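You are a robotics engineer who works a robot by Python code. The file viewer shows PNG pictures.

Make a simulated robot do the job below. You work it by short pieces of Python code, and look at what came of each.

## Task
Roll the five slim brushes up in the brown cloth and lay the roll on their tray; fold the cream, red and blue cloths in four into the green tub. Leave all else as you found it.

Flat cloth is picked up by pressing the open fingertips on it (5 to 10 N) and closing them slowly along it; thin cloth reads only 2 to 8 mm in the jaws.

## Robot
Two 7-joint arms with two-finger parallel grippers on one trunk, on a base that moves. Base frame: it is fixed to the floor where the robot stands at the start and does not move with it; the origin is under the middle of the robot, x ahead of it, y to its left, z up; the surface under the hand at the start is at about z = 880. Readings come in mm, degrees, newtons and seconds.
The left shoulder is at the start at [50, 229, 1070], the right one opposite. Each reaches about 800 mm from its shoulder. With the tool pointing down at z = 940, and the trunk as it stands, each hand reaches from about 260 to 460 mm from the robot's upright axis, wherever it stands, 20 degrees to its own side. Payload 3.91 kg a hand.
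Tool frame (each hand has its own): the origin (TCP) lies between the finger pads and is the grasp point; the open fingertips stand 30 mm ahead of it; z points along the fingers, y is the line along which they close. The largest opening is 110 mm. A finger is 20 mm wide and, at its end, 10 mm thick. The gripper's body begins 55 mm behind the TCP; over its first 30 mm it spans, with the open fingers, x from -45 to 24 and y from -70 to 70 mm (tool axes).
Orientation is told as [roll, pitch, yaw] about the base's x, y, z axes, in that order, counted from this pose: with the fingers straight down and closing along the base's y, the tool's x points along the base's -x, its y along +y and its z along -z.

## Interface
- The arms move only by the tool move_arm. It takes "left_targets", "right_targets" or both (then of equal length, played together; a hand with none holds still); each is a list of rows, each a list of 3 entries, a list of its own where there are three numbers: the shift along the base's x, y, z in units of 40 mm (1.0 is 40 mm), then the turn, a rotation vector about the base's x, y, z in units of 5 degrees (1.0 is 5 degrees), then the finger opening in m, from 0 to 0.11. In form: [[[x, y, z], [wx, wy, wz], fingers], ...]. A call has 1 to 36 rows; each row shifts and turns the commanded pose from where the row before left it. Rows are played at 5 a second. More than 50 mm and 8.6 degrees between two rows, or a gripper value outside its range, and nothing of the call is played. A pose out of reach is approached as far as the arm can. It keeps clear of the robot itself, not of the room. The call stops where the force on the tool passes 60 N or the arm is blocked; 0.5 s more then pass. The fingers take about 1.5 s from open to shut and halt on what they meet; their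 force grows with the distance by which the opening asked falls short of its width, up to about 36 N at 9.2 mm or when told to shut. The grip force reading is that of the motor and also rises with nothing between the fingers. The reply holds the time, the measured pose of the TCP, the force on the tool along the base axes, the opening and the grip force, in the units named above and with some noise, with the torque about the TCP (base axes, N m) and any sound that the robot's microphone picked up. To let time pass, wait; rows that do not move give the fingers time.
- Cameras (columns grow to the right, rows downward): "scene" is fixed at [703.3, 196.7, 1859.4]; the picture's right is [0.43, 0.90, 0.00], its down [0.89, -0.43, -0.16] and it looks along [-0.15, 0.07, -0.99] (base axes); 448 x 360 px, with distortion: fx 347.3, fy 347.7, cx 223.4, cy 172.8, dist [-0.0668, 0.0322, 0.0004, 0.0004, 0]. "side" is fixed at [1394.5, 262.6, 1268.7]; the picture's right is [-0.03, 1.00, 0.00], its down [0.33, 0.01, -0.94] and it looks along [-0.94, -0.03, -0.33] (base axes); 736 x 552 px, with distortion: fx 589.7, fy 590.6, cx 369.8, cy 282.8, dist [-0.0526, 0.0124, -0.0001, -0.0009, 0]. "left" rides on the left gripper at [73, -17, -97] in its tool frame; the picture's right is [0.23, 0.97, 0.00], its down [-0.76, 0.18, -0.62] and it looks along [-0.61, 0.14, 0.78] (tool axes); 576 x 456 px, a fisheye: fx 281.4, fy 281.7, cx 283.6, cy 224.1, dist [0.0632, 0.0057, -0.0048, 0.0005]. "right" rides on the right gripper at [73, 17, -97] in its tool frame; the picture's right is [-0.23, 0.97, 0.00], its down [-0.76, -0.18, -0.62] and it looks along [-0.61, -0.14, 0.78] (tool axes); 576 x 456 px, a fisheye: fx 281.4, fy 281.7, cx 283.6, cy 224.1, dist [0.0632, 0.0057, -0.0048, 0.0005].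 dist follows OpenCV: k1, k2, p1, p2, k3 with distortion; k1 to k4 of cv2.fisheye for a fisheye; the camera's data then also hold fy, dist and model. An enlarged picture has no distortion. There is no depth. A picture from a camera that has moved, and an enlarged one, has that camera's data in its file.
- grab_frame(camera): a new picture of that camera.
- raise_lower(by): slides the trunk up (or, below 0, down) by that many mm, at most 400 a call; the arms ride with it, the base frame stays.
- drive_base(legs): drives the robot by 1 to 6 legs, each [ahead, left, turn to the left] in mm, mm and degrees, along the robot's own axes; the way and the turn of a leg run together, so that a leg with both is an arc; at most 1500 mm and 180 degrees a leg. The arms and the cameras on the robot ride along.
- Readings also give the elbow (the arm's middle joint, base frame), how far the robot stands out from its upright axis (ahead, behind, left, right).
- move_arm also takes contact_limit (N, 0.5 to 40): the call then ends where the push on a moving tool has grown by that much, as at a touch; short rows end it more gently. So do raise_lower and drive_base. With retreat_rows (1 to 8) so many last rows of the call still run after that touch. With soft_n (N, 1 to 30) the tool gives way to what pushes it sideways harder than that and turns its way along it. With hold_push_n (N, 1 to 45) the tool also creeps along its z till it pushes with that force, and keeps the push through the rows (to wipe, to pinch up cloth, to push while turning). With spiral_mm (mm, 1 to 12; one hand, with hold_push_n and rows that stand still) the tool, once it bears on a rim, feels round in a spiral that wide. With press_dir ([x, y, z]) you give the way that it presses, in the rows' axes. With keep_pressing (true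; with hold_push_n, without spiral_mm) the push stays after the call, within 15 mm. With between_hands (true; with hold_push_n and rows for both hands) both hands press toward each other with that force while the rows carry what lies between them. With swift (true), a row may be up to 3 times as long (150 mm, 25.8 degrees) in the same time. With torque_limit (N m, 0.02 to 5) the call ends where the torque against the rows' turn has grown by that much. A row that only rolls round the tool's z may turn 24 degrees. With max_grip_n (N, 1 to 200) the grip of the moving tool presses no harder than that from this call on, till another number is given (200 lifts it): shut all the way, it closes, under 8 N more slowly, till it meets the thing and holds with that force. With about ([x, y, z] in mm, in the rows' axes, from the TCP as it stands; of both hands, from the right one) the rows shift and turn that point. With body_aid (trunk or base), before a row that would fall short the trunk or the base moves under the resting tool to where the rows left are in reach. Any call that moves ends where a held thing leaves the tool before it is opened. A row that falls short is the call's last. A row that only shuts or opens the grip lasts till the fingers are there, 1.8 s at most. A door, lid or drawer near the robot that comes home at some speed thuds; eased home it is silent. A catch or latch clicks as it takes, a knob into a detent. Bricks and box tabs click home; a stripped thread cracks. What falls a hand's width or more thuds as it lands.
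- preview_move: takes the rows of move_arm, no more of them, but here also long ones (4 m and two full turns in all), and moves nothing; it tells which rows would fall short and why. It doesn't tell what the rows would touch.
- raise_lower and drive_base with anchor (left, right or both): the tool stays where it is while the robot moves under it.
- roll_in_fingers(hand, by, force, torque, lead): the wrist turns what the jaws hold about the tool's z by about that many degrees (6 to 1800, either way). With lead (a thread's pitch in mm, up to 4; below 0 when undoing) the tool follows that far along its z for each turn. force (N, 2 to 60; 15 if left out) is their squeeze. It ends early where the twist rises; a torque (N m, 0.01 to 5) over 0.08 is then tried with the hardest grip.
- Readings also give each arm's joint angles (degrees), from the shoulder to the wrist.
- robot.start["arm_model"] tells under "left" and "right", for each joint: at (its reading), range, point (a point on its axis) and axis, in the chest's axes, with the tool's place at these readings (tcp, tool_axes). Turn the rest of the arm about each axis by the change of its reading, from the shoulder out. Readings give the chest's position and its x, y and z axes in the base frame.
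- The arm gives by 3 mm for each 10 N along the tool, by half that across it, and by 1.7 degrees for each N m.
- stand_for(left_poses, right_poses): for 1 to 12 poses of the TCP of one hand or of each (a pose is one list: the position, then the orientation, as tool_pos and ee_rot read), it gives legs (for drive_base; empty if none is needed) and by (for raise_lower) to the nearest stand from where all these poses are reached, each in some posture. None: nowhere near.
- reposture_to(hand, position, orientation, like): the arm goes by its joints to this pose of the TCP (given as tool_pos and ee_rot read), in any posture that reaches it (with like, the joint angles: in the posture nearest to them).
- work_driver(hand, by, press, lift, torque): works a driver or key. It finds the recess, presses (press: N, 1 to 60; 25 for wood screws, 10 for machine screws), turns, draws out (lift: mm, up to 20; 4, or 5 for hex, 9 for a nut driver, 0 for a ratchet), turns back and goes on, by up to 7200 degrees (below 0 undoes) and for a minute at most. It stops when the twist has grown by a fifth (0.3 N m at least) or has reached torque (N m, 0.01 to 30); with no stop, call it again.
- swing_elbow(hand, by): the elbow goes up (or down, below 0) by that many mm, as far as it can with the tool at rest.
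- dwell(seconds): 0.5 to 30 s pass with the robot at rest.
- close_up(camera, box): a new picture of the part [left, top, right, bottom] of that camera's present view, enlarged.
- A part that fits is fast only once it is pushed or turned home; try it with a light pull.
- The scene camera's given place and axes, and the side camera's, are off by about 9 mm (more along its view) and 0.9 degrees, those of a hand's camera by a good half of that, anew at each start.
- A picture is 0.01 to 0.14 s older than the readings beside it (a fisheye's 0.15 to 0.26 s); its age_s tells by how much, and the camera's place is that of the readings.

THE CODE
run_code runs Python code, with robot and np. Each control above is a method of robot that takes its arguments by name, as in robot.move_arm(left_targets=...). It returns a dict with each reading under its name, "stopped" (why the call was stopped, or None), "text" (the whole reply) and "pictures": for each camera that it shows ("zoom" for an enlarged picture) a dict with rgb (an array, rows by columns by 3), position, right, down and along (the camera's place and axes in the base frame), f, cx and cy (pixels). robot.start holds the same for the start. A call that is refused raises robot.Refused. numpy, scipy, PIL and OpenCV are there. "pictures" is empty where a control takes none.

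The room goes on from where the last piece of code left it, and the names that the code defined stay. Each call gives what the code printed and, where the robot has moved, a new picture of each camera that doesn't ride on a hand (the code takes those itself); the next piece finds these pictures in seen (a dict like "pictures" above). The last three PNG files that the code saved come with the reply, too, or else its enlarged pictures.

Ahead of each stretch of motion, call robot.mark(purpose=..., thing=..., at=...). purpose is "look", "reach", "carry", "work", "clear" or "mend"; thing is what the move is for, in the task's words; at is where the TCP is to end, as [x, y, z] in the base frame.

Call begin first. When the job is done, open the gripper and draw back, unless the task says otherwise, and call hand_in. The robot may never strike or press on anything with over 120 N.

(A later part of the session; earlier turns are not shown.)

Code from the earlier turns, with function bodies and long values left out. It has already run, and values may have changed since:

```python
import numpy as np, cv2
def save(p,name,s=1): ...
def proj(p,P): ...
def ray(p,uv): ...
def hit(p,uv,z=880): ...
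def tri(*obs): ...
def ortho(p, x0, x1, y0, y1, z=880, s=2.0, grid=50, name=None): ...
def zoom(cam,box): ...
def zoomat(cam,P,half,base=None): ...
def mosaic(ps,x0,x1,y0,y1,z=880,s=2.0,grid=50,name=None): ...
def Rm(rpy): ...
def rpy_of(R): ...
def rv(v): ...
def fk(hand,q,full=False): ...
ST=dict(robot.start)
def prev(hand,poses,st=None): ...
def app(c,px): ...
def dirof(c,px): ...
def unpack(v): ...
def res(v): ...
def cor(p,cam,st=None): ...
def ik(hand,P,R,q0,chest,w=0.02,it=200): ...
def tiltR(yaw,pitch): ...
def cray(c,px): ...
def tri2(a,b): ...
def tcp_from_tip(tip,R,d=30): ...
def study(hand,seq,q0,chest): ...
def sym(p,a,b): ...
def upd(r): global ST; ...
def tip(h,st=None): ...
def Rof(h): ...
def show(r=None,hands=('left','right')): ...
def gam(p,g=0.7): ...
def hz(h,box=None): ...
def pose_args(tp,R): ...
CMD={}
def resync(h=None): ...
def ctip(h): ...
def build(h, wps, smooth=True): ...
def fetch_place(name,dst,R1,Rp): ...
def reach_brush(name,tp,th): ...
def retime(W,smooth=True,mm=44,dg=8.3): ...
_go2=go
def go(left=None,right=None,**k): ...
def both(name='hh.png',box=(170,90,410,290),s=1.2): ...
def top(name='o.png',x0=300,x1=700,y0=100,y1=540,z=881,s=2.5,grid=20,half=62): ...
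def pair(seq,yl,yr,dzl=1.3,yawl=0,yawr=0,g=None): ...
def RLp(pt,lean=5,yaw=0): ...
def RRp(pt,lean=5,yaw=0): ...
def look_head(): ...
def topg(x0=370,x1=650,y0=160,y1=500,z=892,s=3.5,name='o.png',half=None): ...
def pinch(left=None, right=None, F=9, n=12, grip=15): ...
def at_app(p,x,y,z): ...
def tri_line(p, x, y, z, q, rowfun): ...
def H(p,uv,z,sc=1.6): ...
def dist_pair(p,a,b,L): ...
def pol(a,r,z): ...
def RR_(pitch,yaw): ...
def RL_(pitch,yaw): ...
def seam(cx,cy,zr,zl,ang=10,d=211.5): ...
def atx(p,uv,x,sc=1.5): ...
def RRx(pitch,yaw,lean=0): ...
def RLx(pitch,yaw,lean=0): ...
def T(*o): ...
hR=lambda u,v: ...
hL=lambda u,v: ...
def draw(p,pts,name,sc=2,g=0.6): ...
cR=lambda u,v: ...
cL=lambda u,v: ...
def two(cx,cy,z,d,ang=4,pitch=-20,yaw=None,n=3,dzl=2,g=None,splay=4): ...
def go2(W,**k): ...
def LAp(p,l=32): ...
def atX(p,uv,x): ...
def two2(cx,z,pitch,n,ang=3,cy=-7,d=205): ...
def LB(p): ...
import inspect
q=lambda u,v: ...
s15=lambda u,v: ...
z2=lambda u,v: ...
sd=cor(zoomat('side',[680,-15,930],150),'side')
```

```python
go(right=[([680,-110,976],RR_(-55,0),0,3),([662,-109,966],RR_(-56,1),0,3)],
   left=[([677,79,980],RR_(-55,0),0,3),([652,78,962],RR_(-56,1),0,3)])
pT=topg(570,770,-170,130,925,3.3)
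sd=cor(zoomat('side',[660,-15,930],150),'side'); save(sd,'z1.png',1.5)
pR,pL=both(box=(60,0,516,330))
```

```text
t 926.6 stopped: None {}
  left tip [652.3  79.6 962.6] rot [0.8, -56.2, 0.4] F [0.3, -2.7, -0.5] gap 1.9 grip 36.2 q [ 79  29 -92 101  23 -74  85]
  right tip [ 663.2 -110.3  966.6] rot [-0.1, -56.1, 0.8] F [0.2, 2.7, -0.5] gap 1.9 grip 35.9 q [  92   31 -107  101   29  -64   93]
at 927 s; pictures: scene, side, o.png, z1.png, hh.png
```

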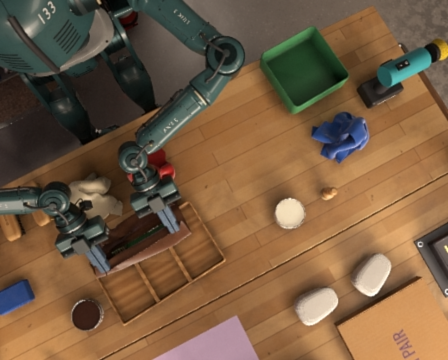

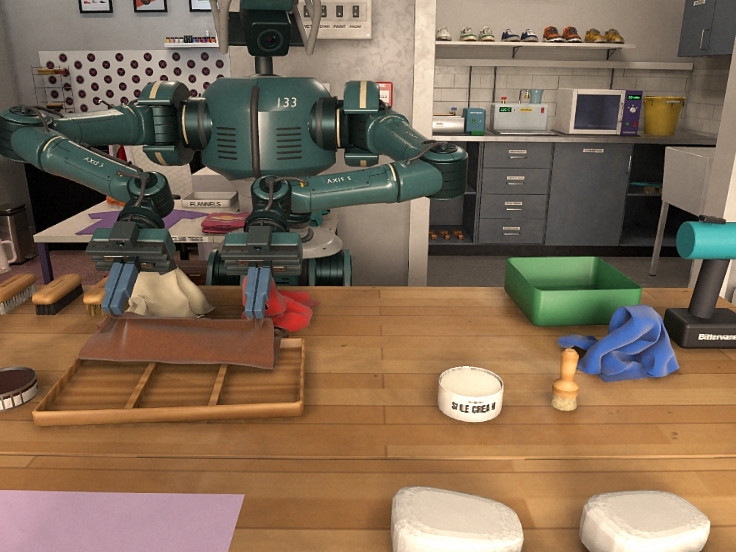

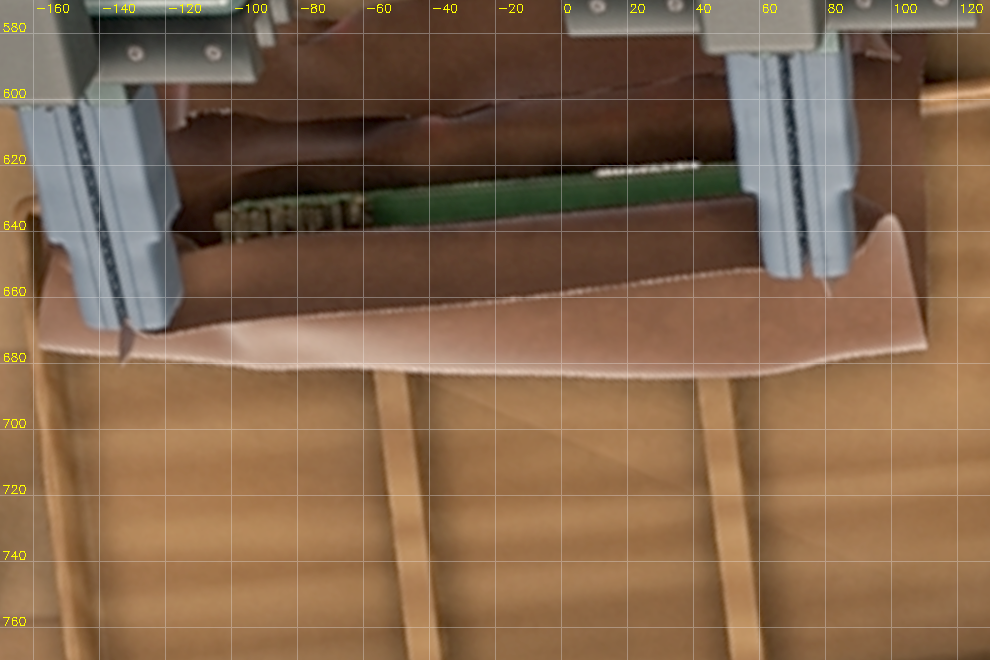

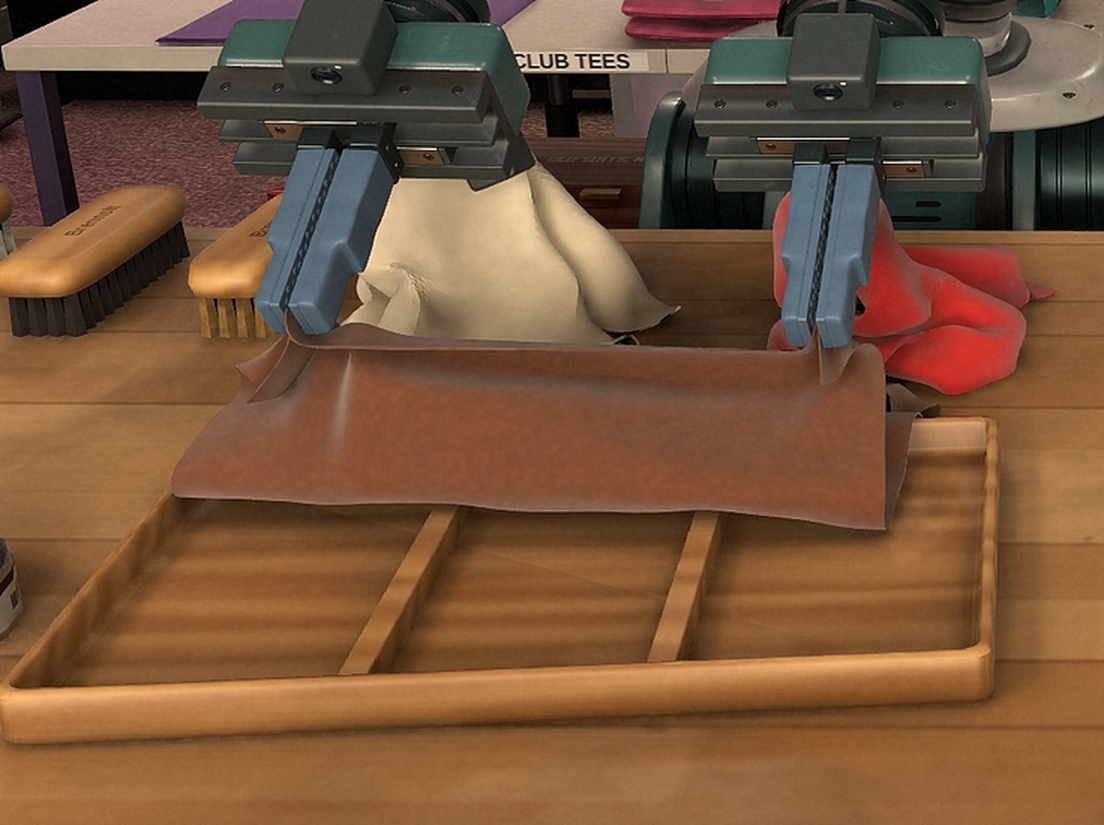

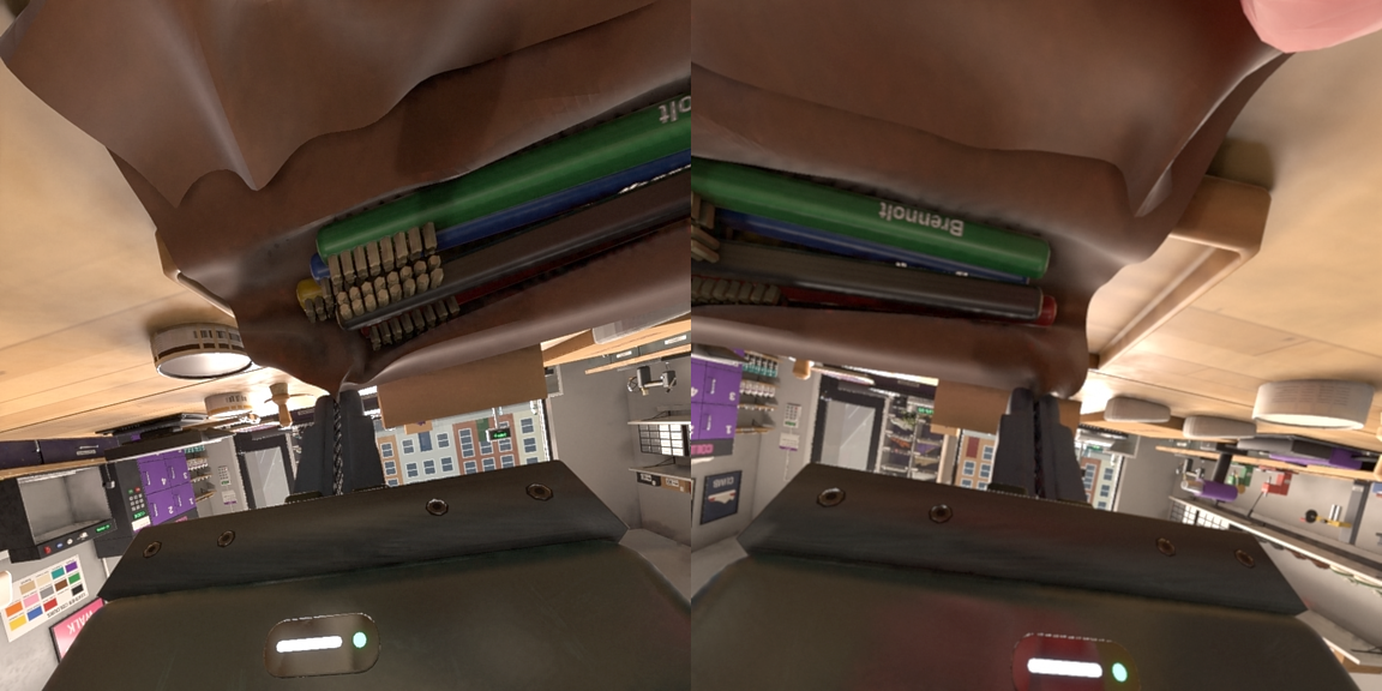

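```python
go(right=[([657,-109,964],None,0,2),(None,None,40,4),([668,-100,985],RR_(-42,1),44,3),([690,-95,980],RR_(-22,1),50,4)],
   left=[([646,78,959],None,0,2),(None,None,40,4),([660,72,982],RR_(-42,1),44,3),([685,62,975],RR_(-22,1),50,4)])
pT=topg(570,770,-170,130,925,3.3)
sd=cor(zoomat('side',[660,-15,930],150),'side'); save(sd,'z1.png',1.5)
pR,pL=both(box=(60,0,516,330))
```

```text
t 930.6 stopped: None {}
  left tip [685.5  65.1 975.3] rot [0.8, -22.0, 0.7] F [-0.5, 1.2, -0.3] gap 50.5 grip 0.1 q [ 86  13 -81  63  66 -82  51]
  right tip [691.2 -98.6 980. ] rot [-0.6, -22.0, 0.8] F [0.3, -0.3, -0.2] gap 48.6 grip 0.1 q [ 96  16 -99  64  81 -72  50]
at 931 s; pictures: scene, side, o.png, z1.png, hh.png
```

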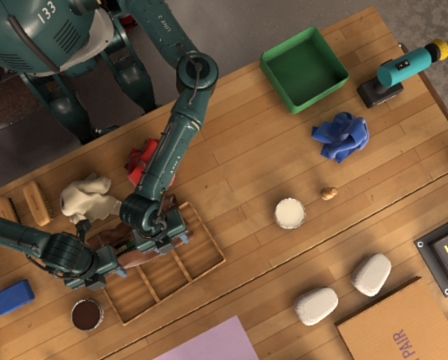

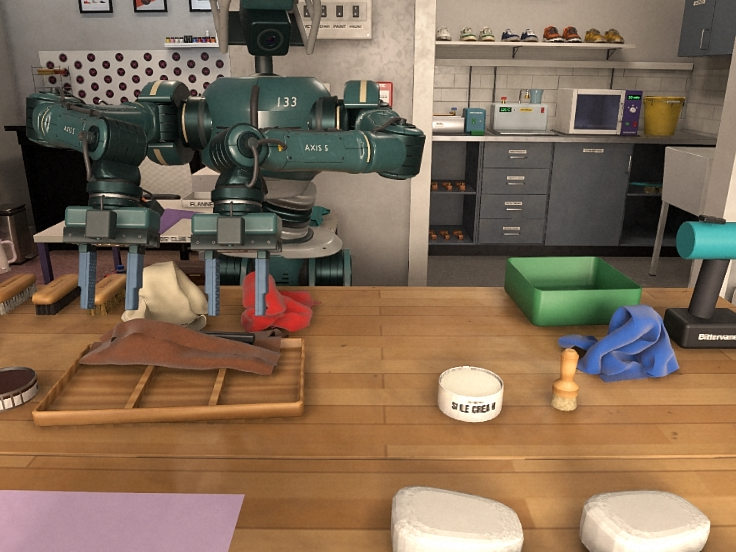

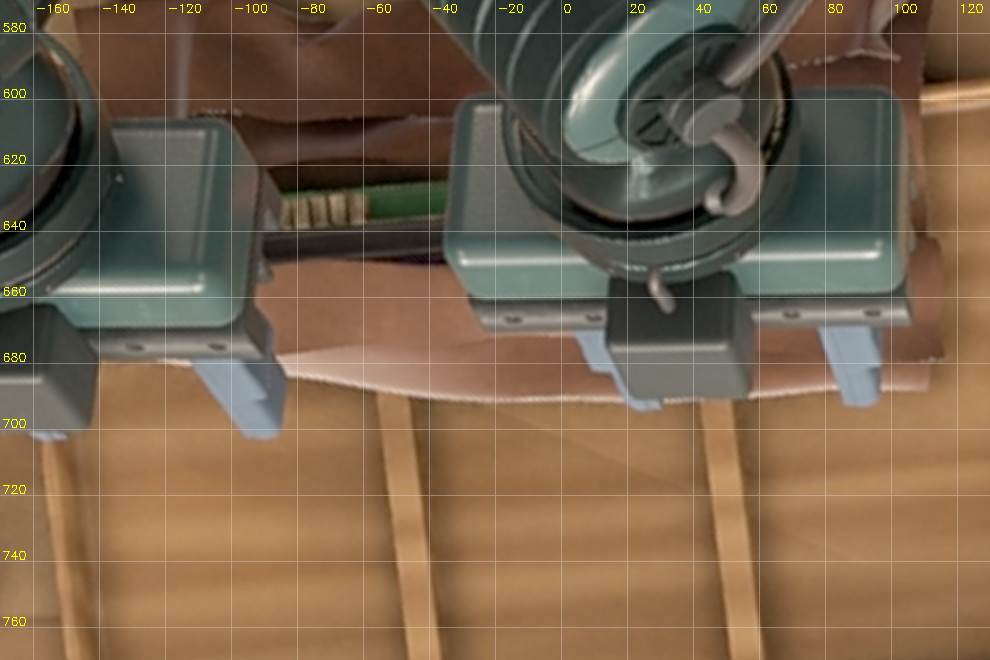

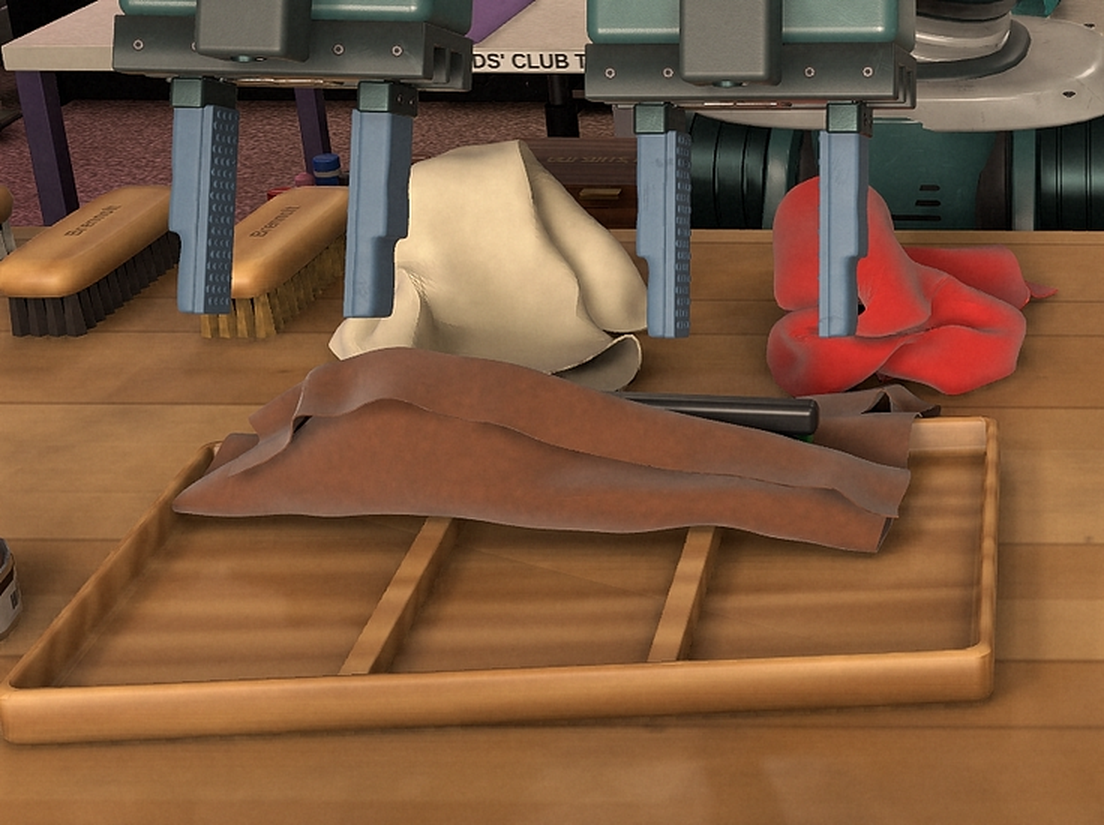

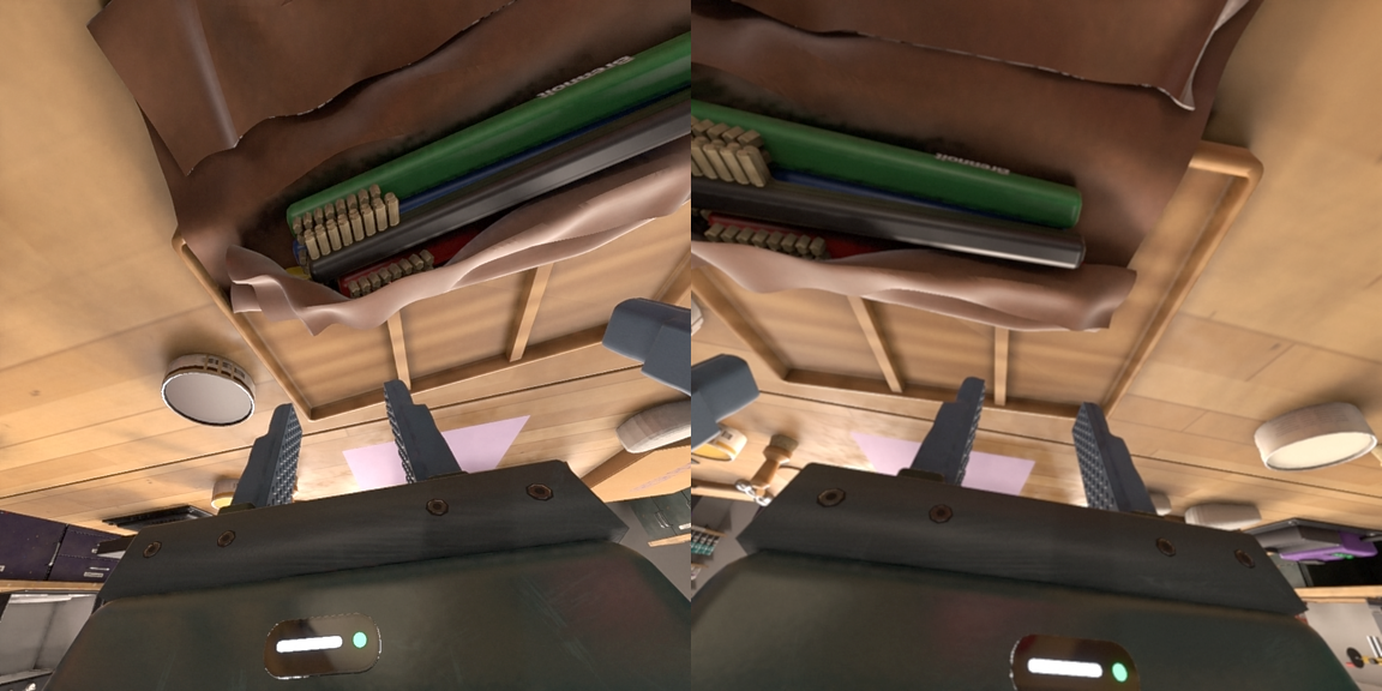

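```python
for uv,x in (((300,415),676),((390,398),676),((500,425),673),((620,460),672),((750,480),677),((835,490),679),((895,517),679)): print('edge',np.round(atX(sd,s15(*uv),x),1))
for uv,x in (((320,365),650),((400,348),649),((520,363),650),((620,395),648),((750,430),645),((900,470),644)): print('crease',np.round(atX(sd,s15(*uv),x),1))
print('black top',np.round(atX(sd,s15(800,398),634),1),np.round(atX(sd,s15(630,393),637),1))
for uv,x in (((300,516),683),((500,522),690),((620,533),691),((750,532),690),((870,552),688)): print('fold',np.round(atX(sd,s15(*uv),x),1))
```

```text
edge [ 676. -111.  934.]
edge [676. -76. 942.]
edge [673. -36. 930.]
edge [672.   8. 916.]
edge [677.  59. 911.]
edge [679.  91. 908.]
edge [679. 113. 897.]
crease [ 650. -114.  943.]
crease [649. -82. 950.]
crease [650. -35. 945.]
crease [648.   2. 932.]
crease [645.  51. 916.]
crease [644. 109. 900.]
black top [634.  69. 925.] [637.   2. 928.]
fold [ 683. -113.  895.]
fold [690. -34. 898.]
fold [691.  12. 895.]
fold [690.  61. 896.]
fold [688. 105. 887.]
at 931 s; pictures: none, as the robot has not moved
```

```python
resync(); CMD['right'][2]=48; CMD['left'][2]=50
robot.mark(purpose='work',thing='brown cloth: sweep the flap edge over the brushes',at=[625,60,940])
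Rr=[(700,945,-16,3),(699,930,-15,2),(687,934,-13,2),(680,948,-11,2),(670,961,-9,2),(654,964,-6,2),(634,960,-3,3)]
Ll=[(703,935,-16,3),(702,910,-15,2),(689,915,-13,2),(681,925,-11,2),(669,936,-9,2),(653,941,-6,2),(630,938,-3,3)]
r=go(right=[([x,-93,z],RR_(p,1),48,n) for x,z,p,n in Rr],left=[([x,60,z],RR_(p,1),64,n) for x,z,p,n in Ll])
sd=cor(zoomat('side',[660,-15,930],150),'side'); save(sd,'z1.png',1.5)
pT=topg(570,770,-170,130,925,3.3)
pR,pL=both(box=(100,40,476,330))
```

```text
t 934.4 stopped: None {}
  left tip [629.7  60.3 937.2] rot [-0.2, -3.5, 0.9] F [-0.6, 1.4, 0.0] gap 63.6 grip 0.1 q [ 84  11 -80  58  77 -92  47]
  right tip [633.8 -93.2 960.8] rot [-0.1, -3.0, 1.0] F [0.2, -0.1, -0.1] gap 48.6 grip 0.1 q [ 94  14 -96  58  94 -86  44]
at 934 s; pictures: scene, side, z1.png, o.png, hh.png
```

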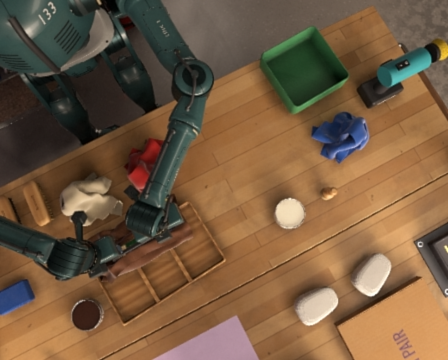

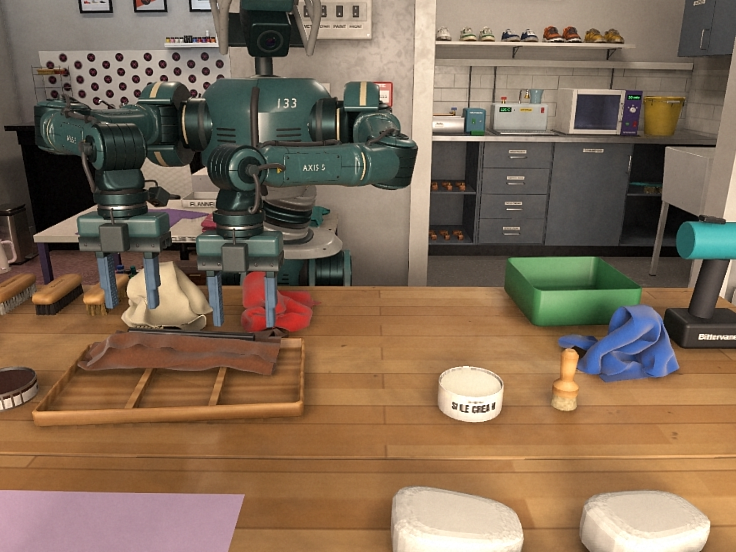

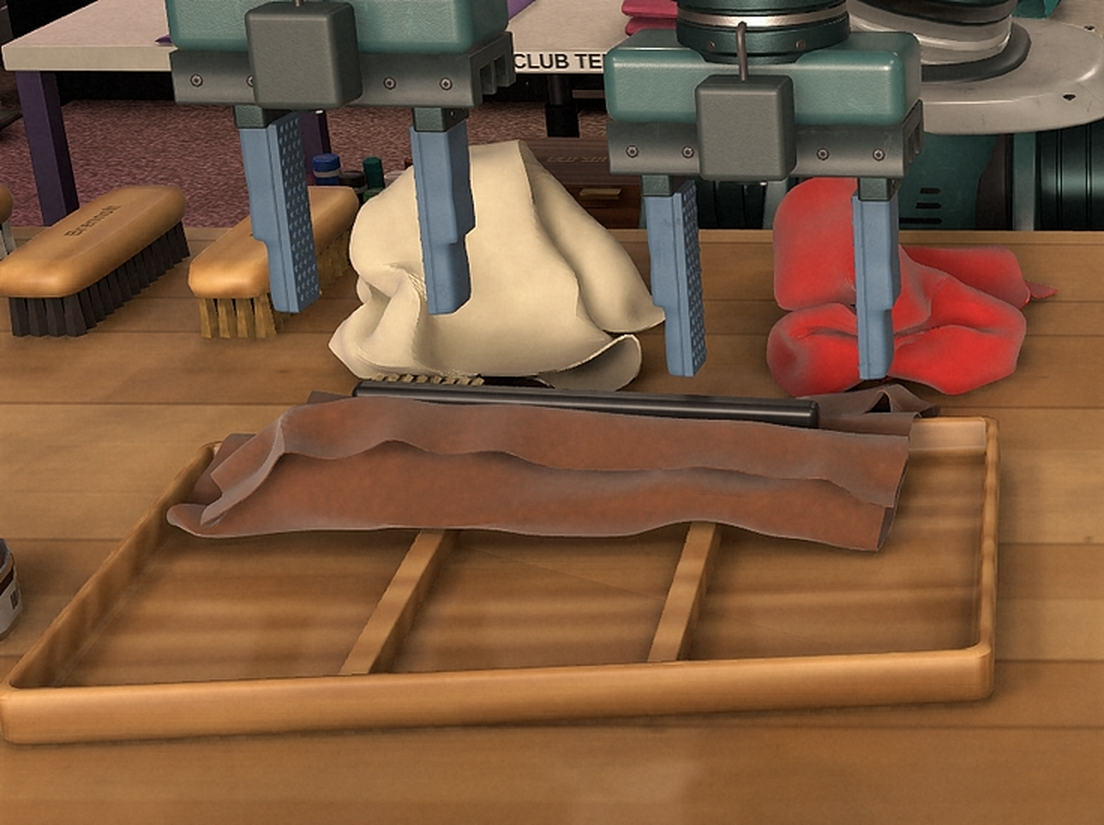

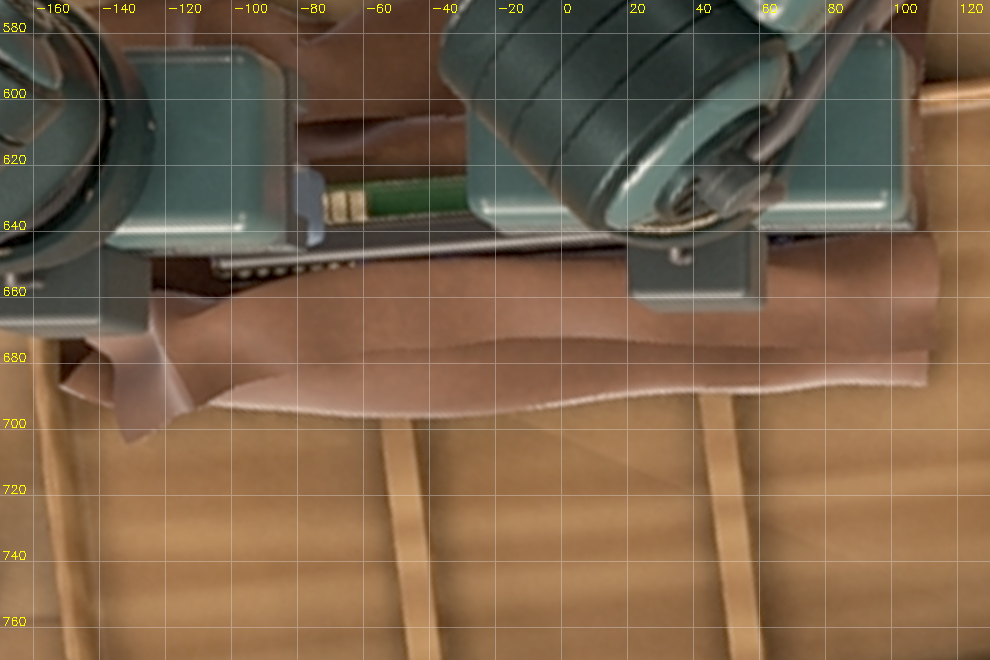

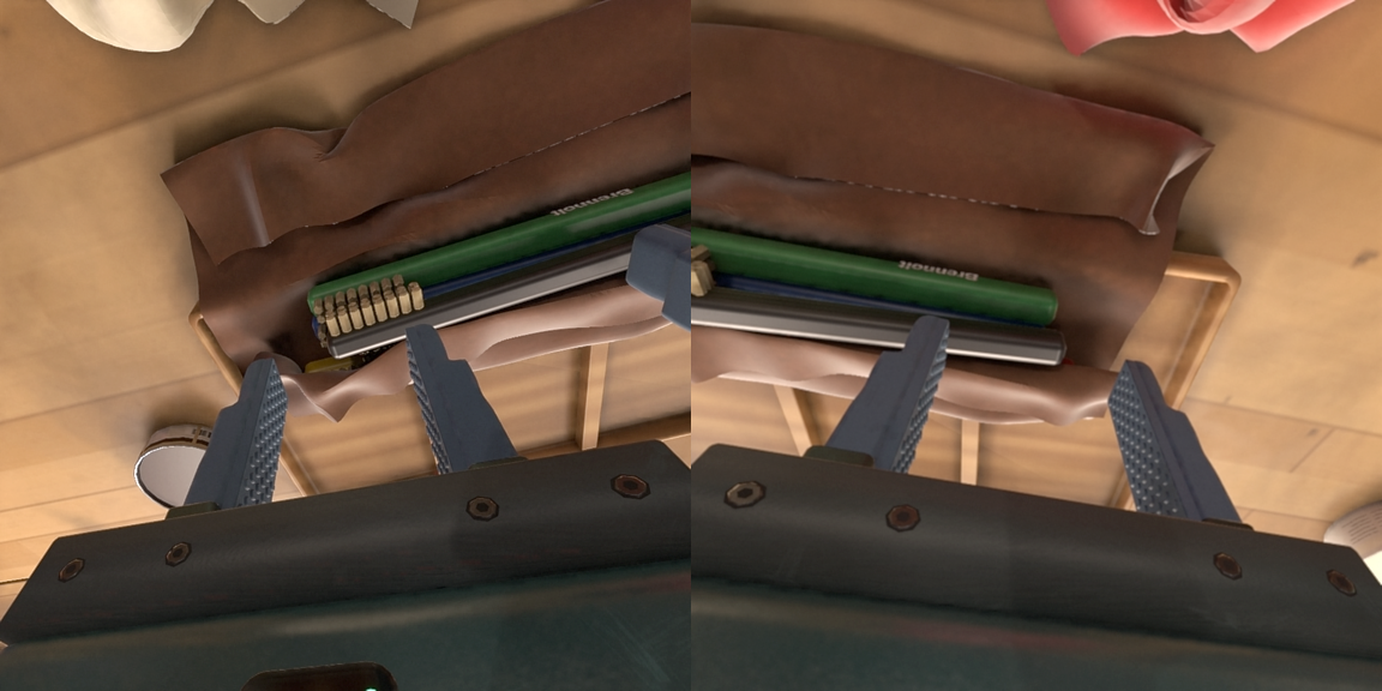

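```python
robot.mark(purpose='mend',thing='brown cloth: lift the doubled flap edge',at=[688,-122,945])
go(right=[([665,-112,962],RR_(-8,0),36,3),([688,-122,948],RR_(-12,0),34,3)],left=[([665,52,952],RR_(-8,0),80,3),([700,42,950],RR_(-15,0),86,3)])
sd=cor(zoomat('side',[670,-60,915],110),'side'); save(sd,'z1.png',1.5)
pR=hz('right',(160,70,400,310)); save(pR,'r.png',2)
pT=topg(590,750,-170,130,918,3.3)
```

```text
t 936.3 stopped: None {}
  left tip [699.7  42.  949.6] rot [0.0, -15.3, -0.1] F [-0.4, 1.4, -0.2] gap 87.0 grip 0.0 q [ 86   3 -80  43  70 -81  40]
  right tip [ 688.5 -121.7  948.1] rot [0.0, -12.1, 0.1] F [-0.1, -0.1, -0.1] gap 35.5 grip 0.1 q [ 92  14 -96  52  88 -77  39]
at 936 s; pictures: scene, side, z1.png, r.png, o.png
```

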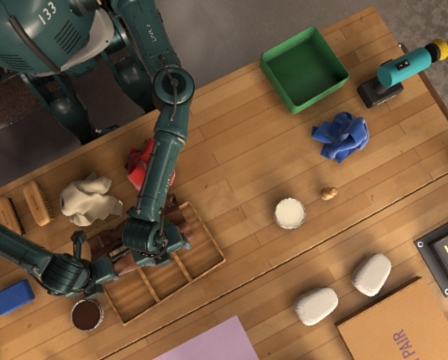

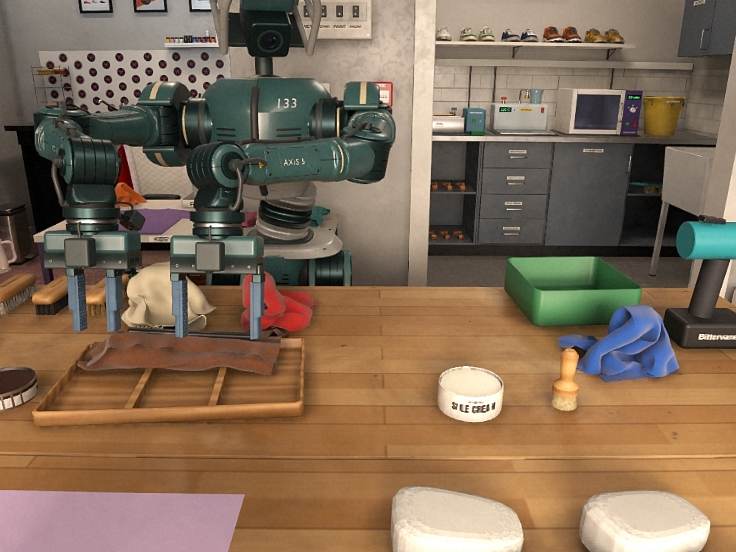

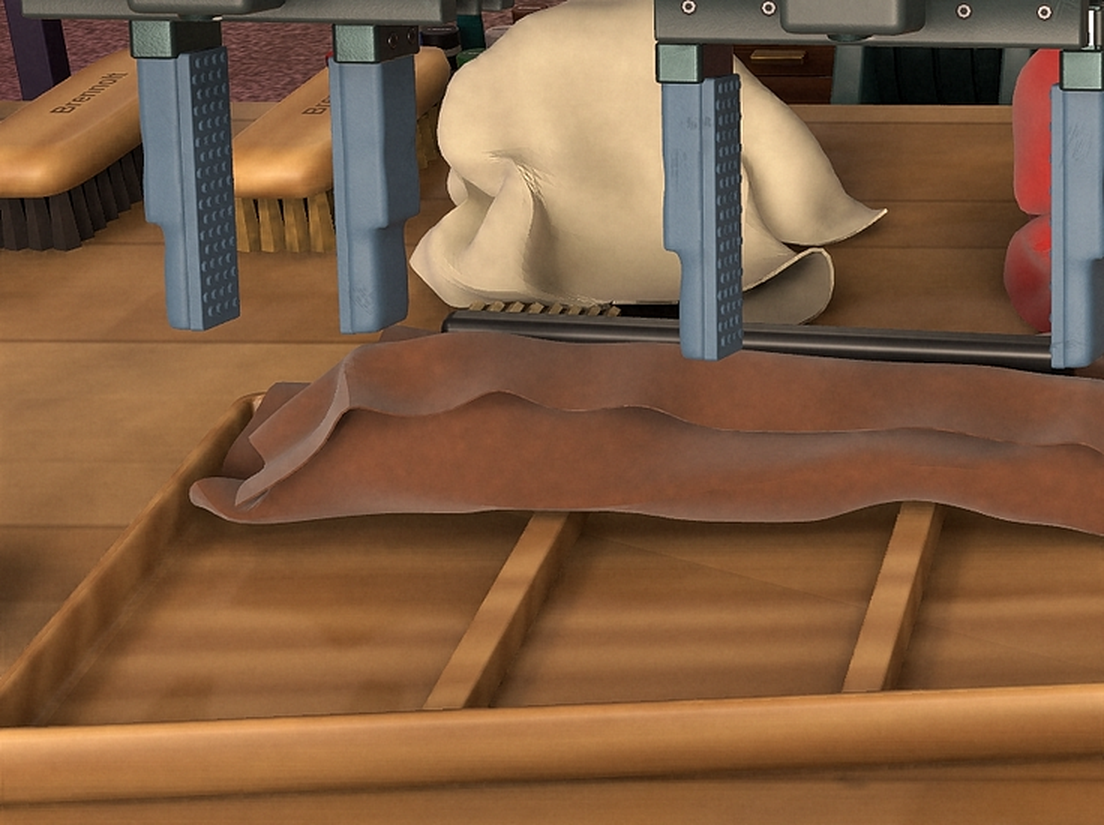

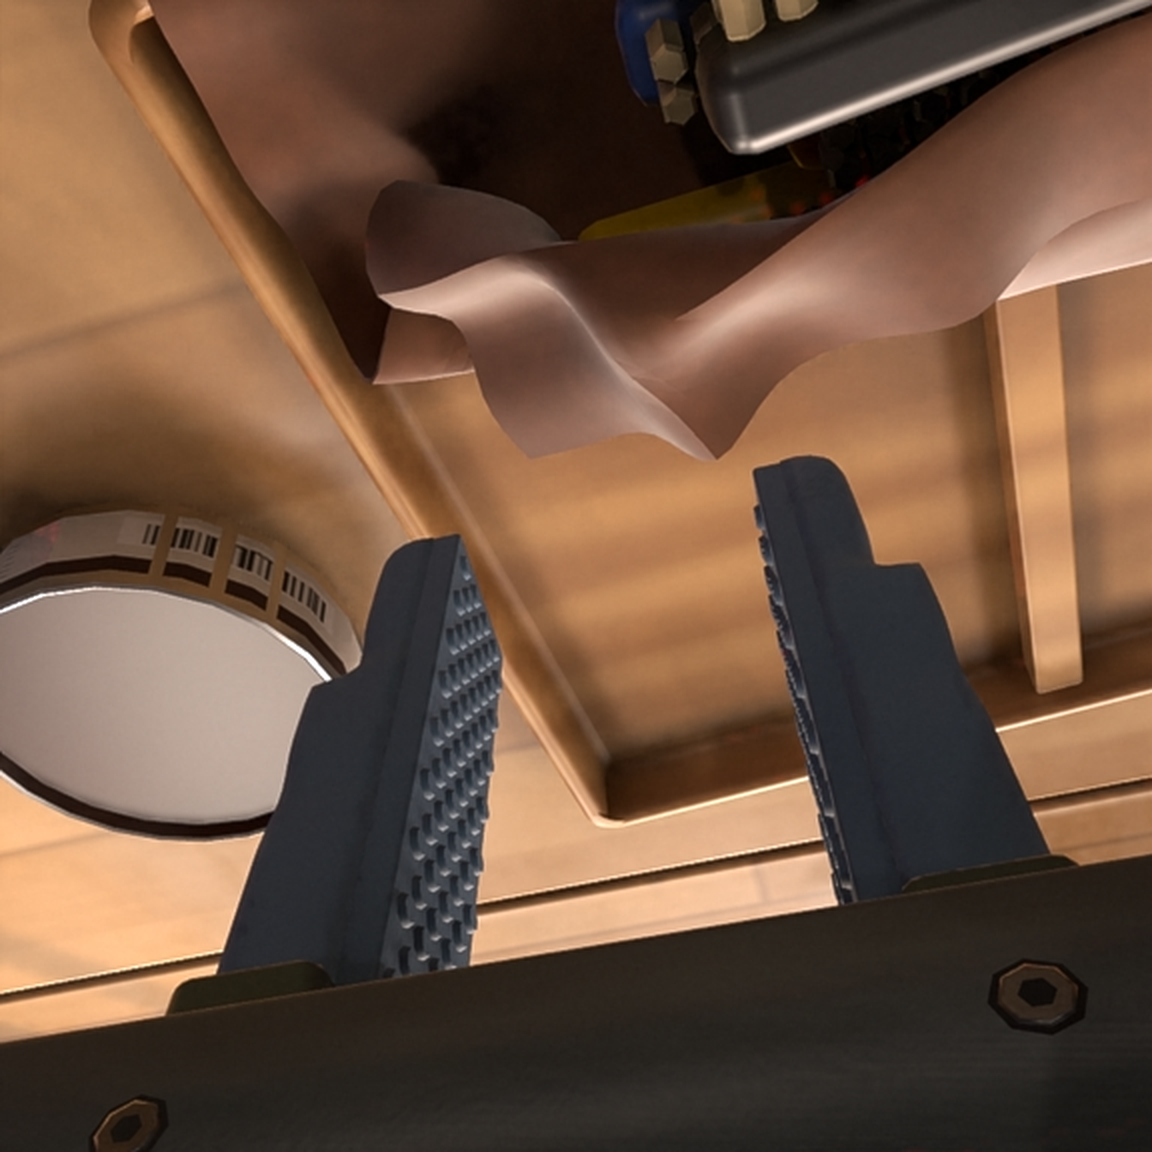

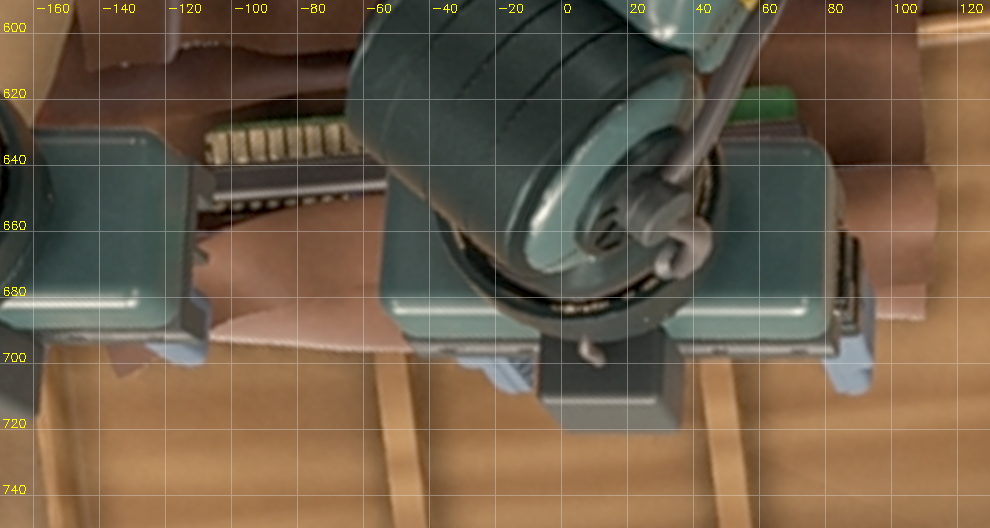

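```python
print('peak',T((pR,z2(718,458)),(sd,s15(350,405))))
print('corner',T((pR,z2(530,456)),(sd,s15(238,503))))
print('ridge back',T((pR,z2(520,262)),(sd,s15(345,363))),T((pR,z2(620,365)),(sd,s15(345,363))))
print('edge valley',T((pR,z2(810,360)),(sd,s15(410,416))),'edge 2',T((pR,z2(985,315)),(sd,s15(500,392))))
print('fold end',T((pR,z2(374,383)),(sd,s15(192,495))))
print('yellow head',np.round(hit(pR,z2(585,232),903),1),'blue head',np.round(hit(pR,z2(625,50),903),1),'black head',np.round(hit(pR,z2(735,140),932),1))
for uv,x in (((560,408),677),((640,406),675),((720,428),673),((820,432),672),((920,428),674),((1030,442),677)): print('edge',np.round(atX(sd,s15(*uv),x),1))
for uv,x in (((500,333),652),((640,341),649),((800,355),649),((1000,367),646)): print('crease',np.round(atX(sd,s15(*uv),x),1))
print('black top',np.round(atX(sd,s15(460,313),643),1),np.round(atX(sd,s15(800,325),637),1),np.round(atX(sd,s15(1030,337),633),1))
```

```text
peak (array([ 693. , -108.4,  927.2]), [1.3, 1.3])
corner (array([ 703.7, -137.9,  902.1]), [1.5, 1.5])
ridge back (array([ 659.8, -126.7,  924.1]), [0.3, 0.3]) (array([ 673.3, -118.4,  930.4]), [1.3, 1.3])
edge valley (array([685.7, -94.8, 920.8]), [2.4, 2.4]) edge 2 (array([680.8, -72.1, 926.4]), [1.3, 1.3])
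fold end (array([ 688.3, -159.4,  895.8]), [1.8, 1.8])
yellow head [ 668.5 -119.2  903. ] blue head [ 647.5 -109.2  903. ] black head [648.4 -99.6 932. ]
edge [677. -59. 920.]
edge [675. -37. 920.]
edge [673. -16. 913.]
edge [672.  12. 911.]
edge [674.  41. 914.]
edge [677.  72. 912.]
crease [652. -85. 931.]
crease [649. -46. 928.]
crease [649.   0. 924.]
crease [646.  57. 920.]
black top [ 643. -100.  933.] [637.  -3. 928.] [633.  63. 924.]
at 936 s; pictures: none, as the robot has not moved
```

```python
go(right=[([696,-112,930],RR_(-13,0),34,2),([696,-112,913],None,34,2)],quiet=True)
go(right=[(None,None,0,1)])
if ST['right_finger_gap']>0.7:
    go(right=[([690,-112,940],RR_(-25,0),0,3),([672,-112,965],RR_(-42,0),0,3),([652,-112,972],RR_(-54,0),0,3)])
sd=cor(zoomat('side',[660,-15,930],150),'side'); save(sd,'z1.png',1.5)
pT=topg(570,770,-170,130,930,3.3)
pR,pL=both(box=(60,0,516,330))
```

```text
t 938.5 stopped: None {}
  right tip [ 695.5 -111.6  913.5] rot [0.2, -13.0, 0.1] F [0.2, -0.2, -0.1] gap 1.7 grip 36.1 q [ 89  11 -98  49  87 -73  39]
t 940.9 stopped: None {}
  right tip [ 651.5 -111.7  972.4] rot [0.0, -54.0, 0.1] F [0.5, -0.5, -0.5] gap 1.7 grip 35.8 q [  94   31 -108  103   33  -66   93]
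at 941 s; pictures: scene, side, z1.png, o.png, hh.png
```

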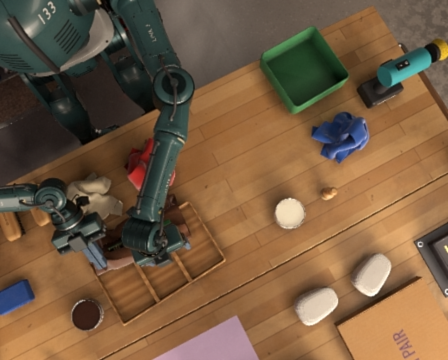

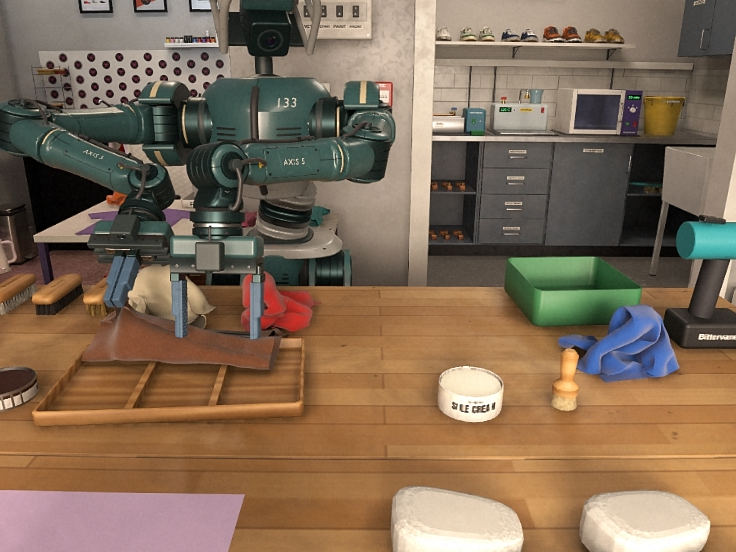

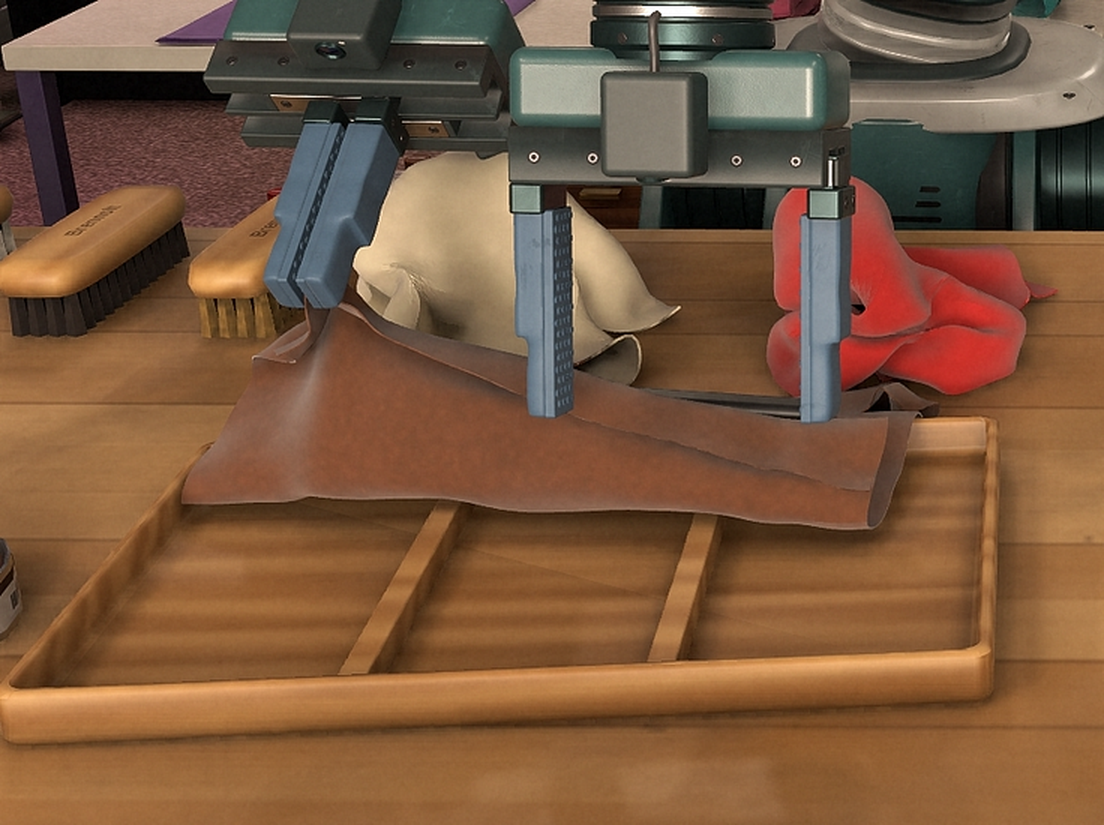

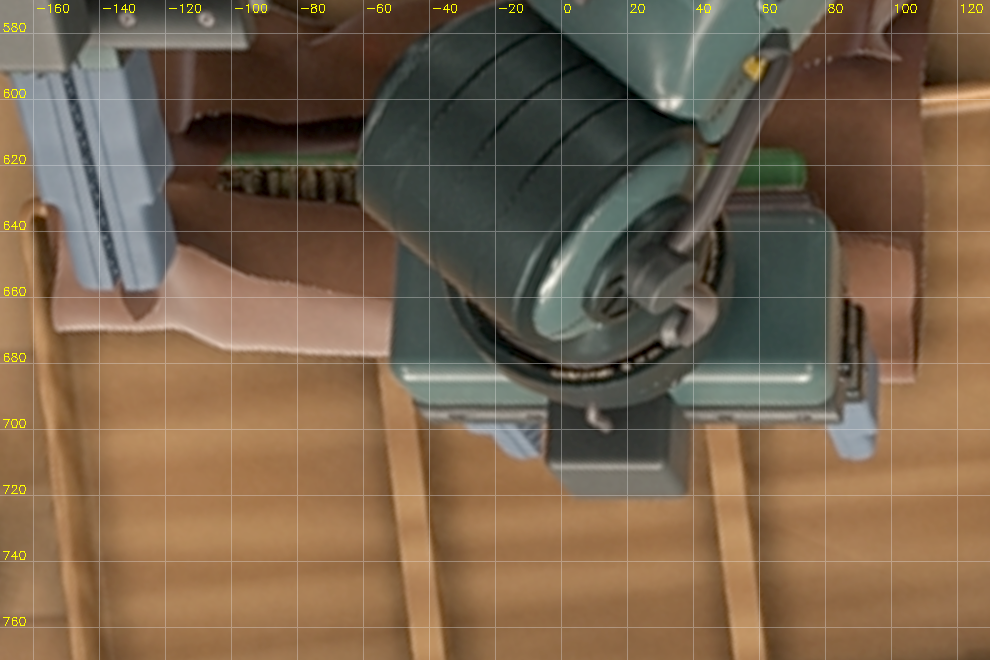

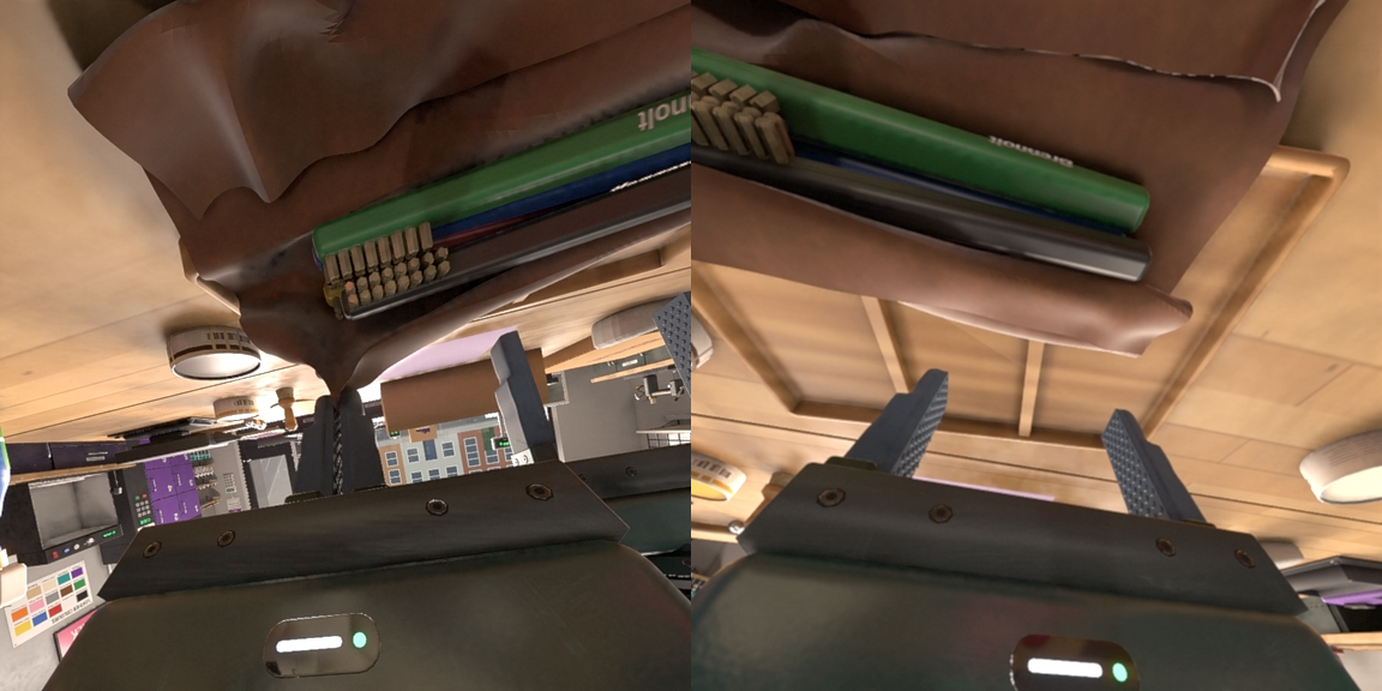

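```python
def RO(lean,pitch,yaw): return rv([lean,0,0])@rv([0,pitch,0])@Rm([0,0,yaw])
R0=RR_(-13,0); d0=R0.T@np.array([1,0,0.]); e0=R0.T@np.array([0,1,0.])
WP=[([648,-111,975],(25,-48,18),4),([642,-110,978],(45,-32,55),5),([630,-108,973],(52,-18,105),6),([618,-106,958],(52,-10,150),6)]
q=np.array(ST['right_joint angles'],float)
for p,a,n in WP:
    R=RO(*a); 
    print(a,'d',np.round(R@d0,2),'e',np.round(R@e0,2),'z',np.round(R[:,2],2),'cam',np.round(np.array(p)+R@np.array([73,17,-127])))
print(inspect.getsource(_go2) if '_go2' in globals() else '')
print([(j['range']) for j in robot.start['arm_model']['right']['joints']] if 'joints' in robot.start['arm_model']['right'] else robot.start['arm_model']['right'].keys())
```

```text
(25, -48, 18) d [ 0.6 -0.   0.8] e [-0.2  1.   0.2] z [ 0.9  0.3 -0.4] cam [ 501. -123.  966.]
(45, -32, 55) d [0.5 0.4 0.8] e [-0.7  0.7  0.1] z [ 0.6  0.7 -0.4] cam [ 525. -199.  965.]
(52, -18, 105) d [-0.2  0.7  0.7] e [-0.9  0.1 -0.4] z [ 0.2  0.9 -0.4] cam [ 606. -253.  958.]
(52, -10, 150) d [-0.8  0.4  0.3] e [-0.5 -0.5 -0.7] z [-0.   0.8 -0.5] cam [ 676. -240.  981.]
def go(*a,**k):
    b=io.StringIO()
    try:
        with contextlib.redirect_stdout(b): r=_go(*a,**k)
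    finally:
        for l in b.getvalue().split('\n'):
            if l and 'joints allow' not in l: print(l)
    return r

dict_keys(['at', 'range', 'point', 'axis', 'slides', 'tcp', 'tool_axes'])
at 941 s; pictures: none, as the robot has not moved
```

```python
robot.mark(purpose='work',thing='brown cloth: turn the flap edge over',at=[618,-106,958])
r=go(right=[(p,RO(*a),0,n) for p,a,n in WP])
sd=cor(zoomat('side',[660,-15,930],150),'side'); save(sd,'z1.png',1.5)
pT=topg(570,770,-170,130,930,3.3)
pR,pL=both(box=(60,0,516,330))
```

```text
t 946.5 stopped: None {}
  right tip [ 612.5 -105.   961.7] rot [-54.6, -25.6, 164.7] F [0.6, 0.2, 0.7] gap 1.7 grip 35.5 q [  88   35 -108   60  -19   62   27]
at 947 s; pictures: scene, side, z1.png, o.png, hh.png
```

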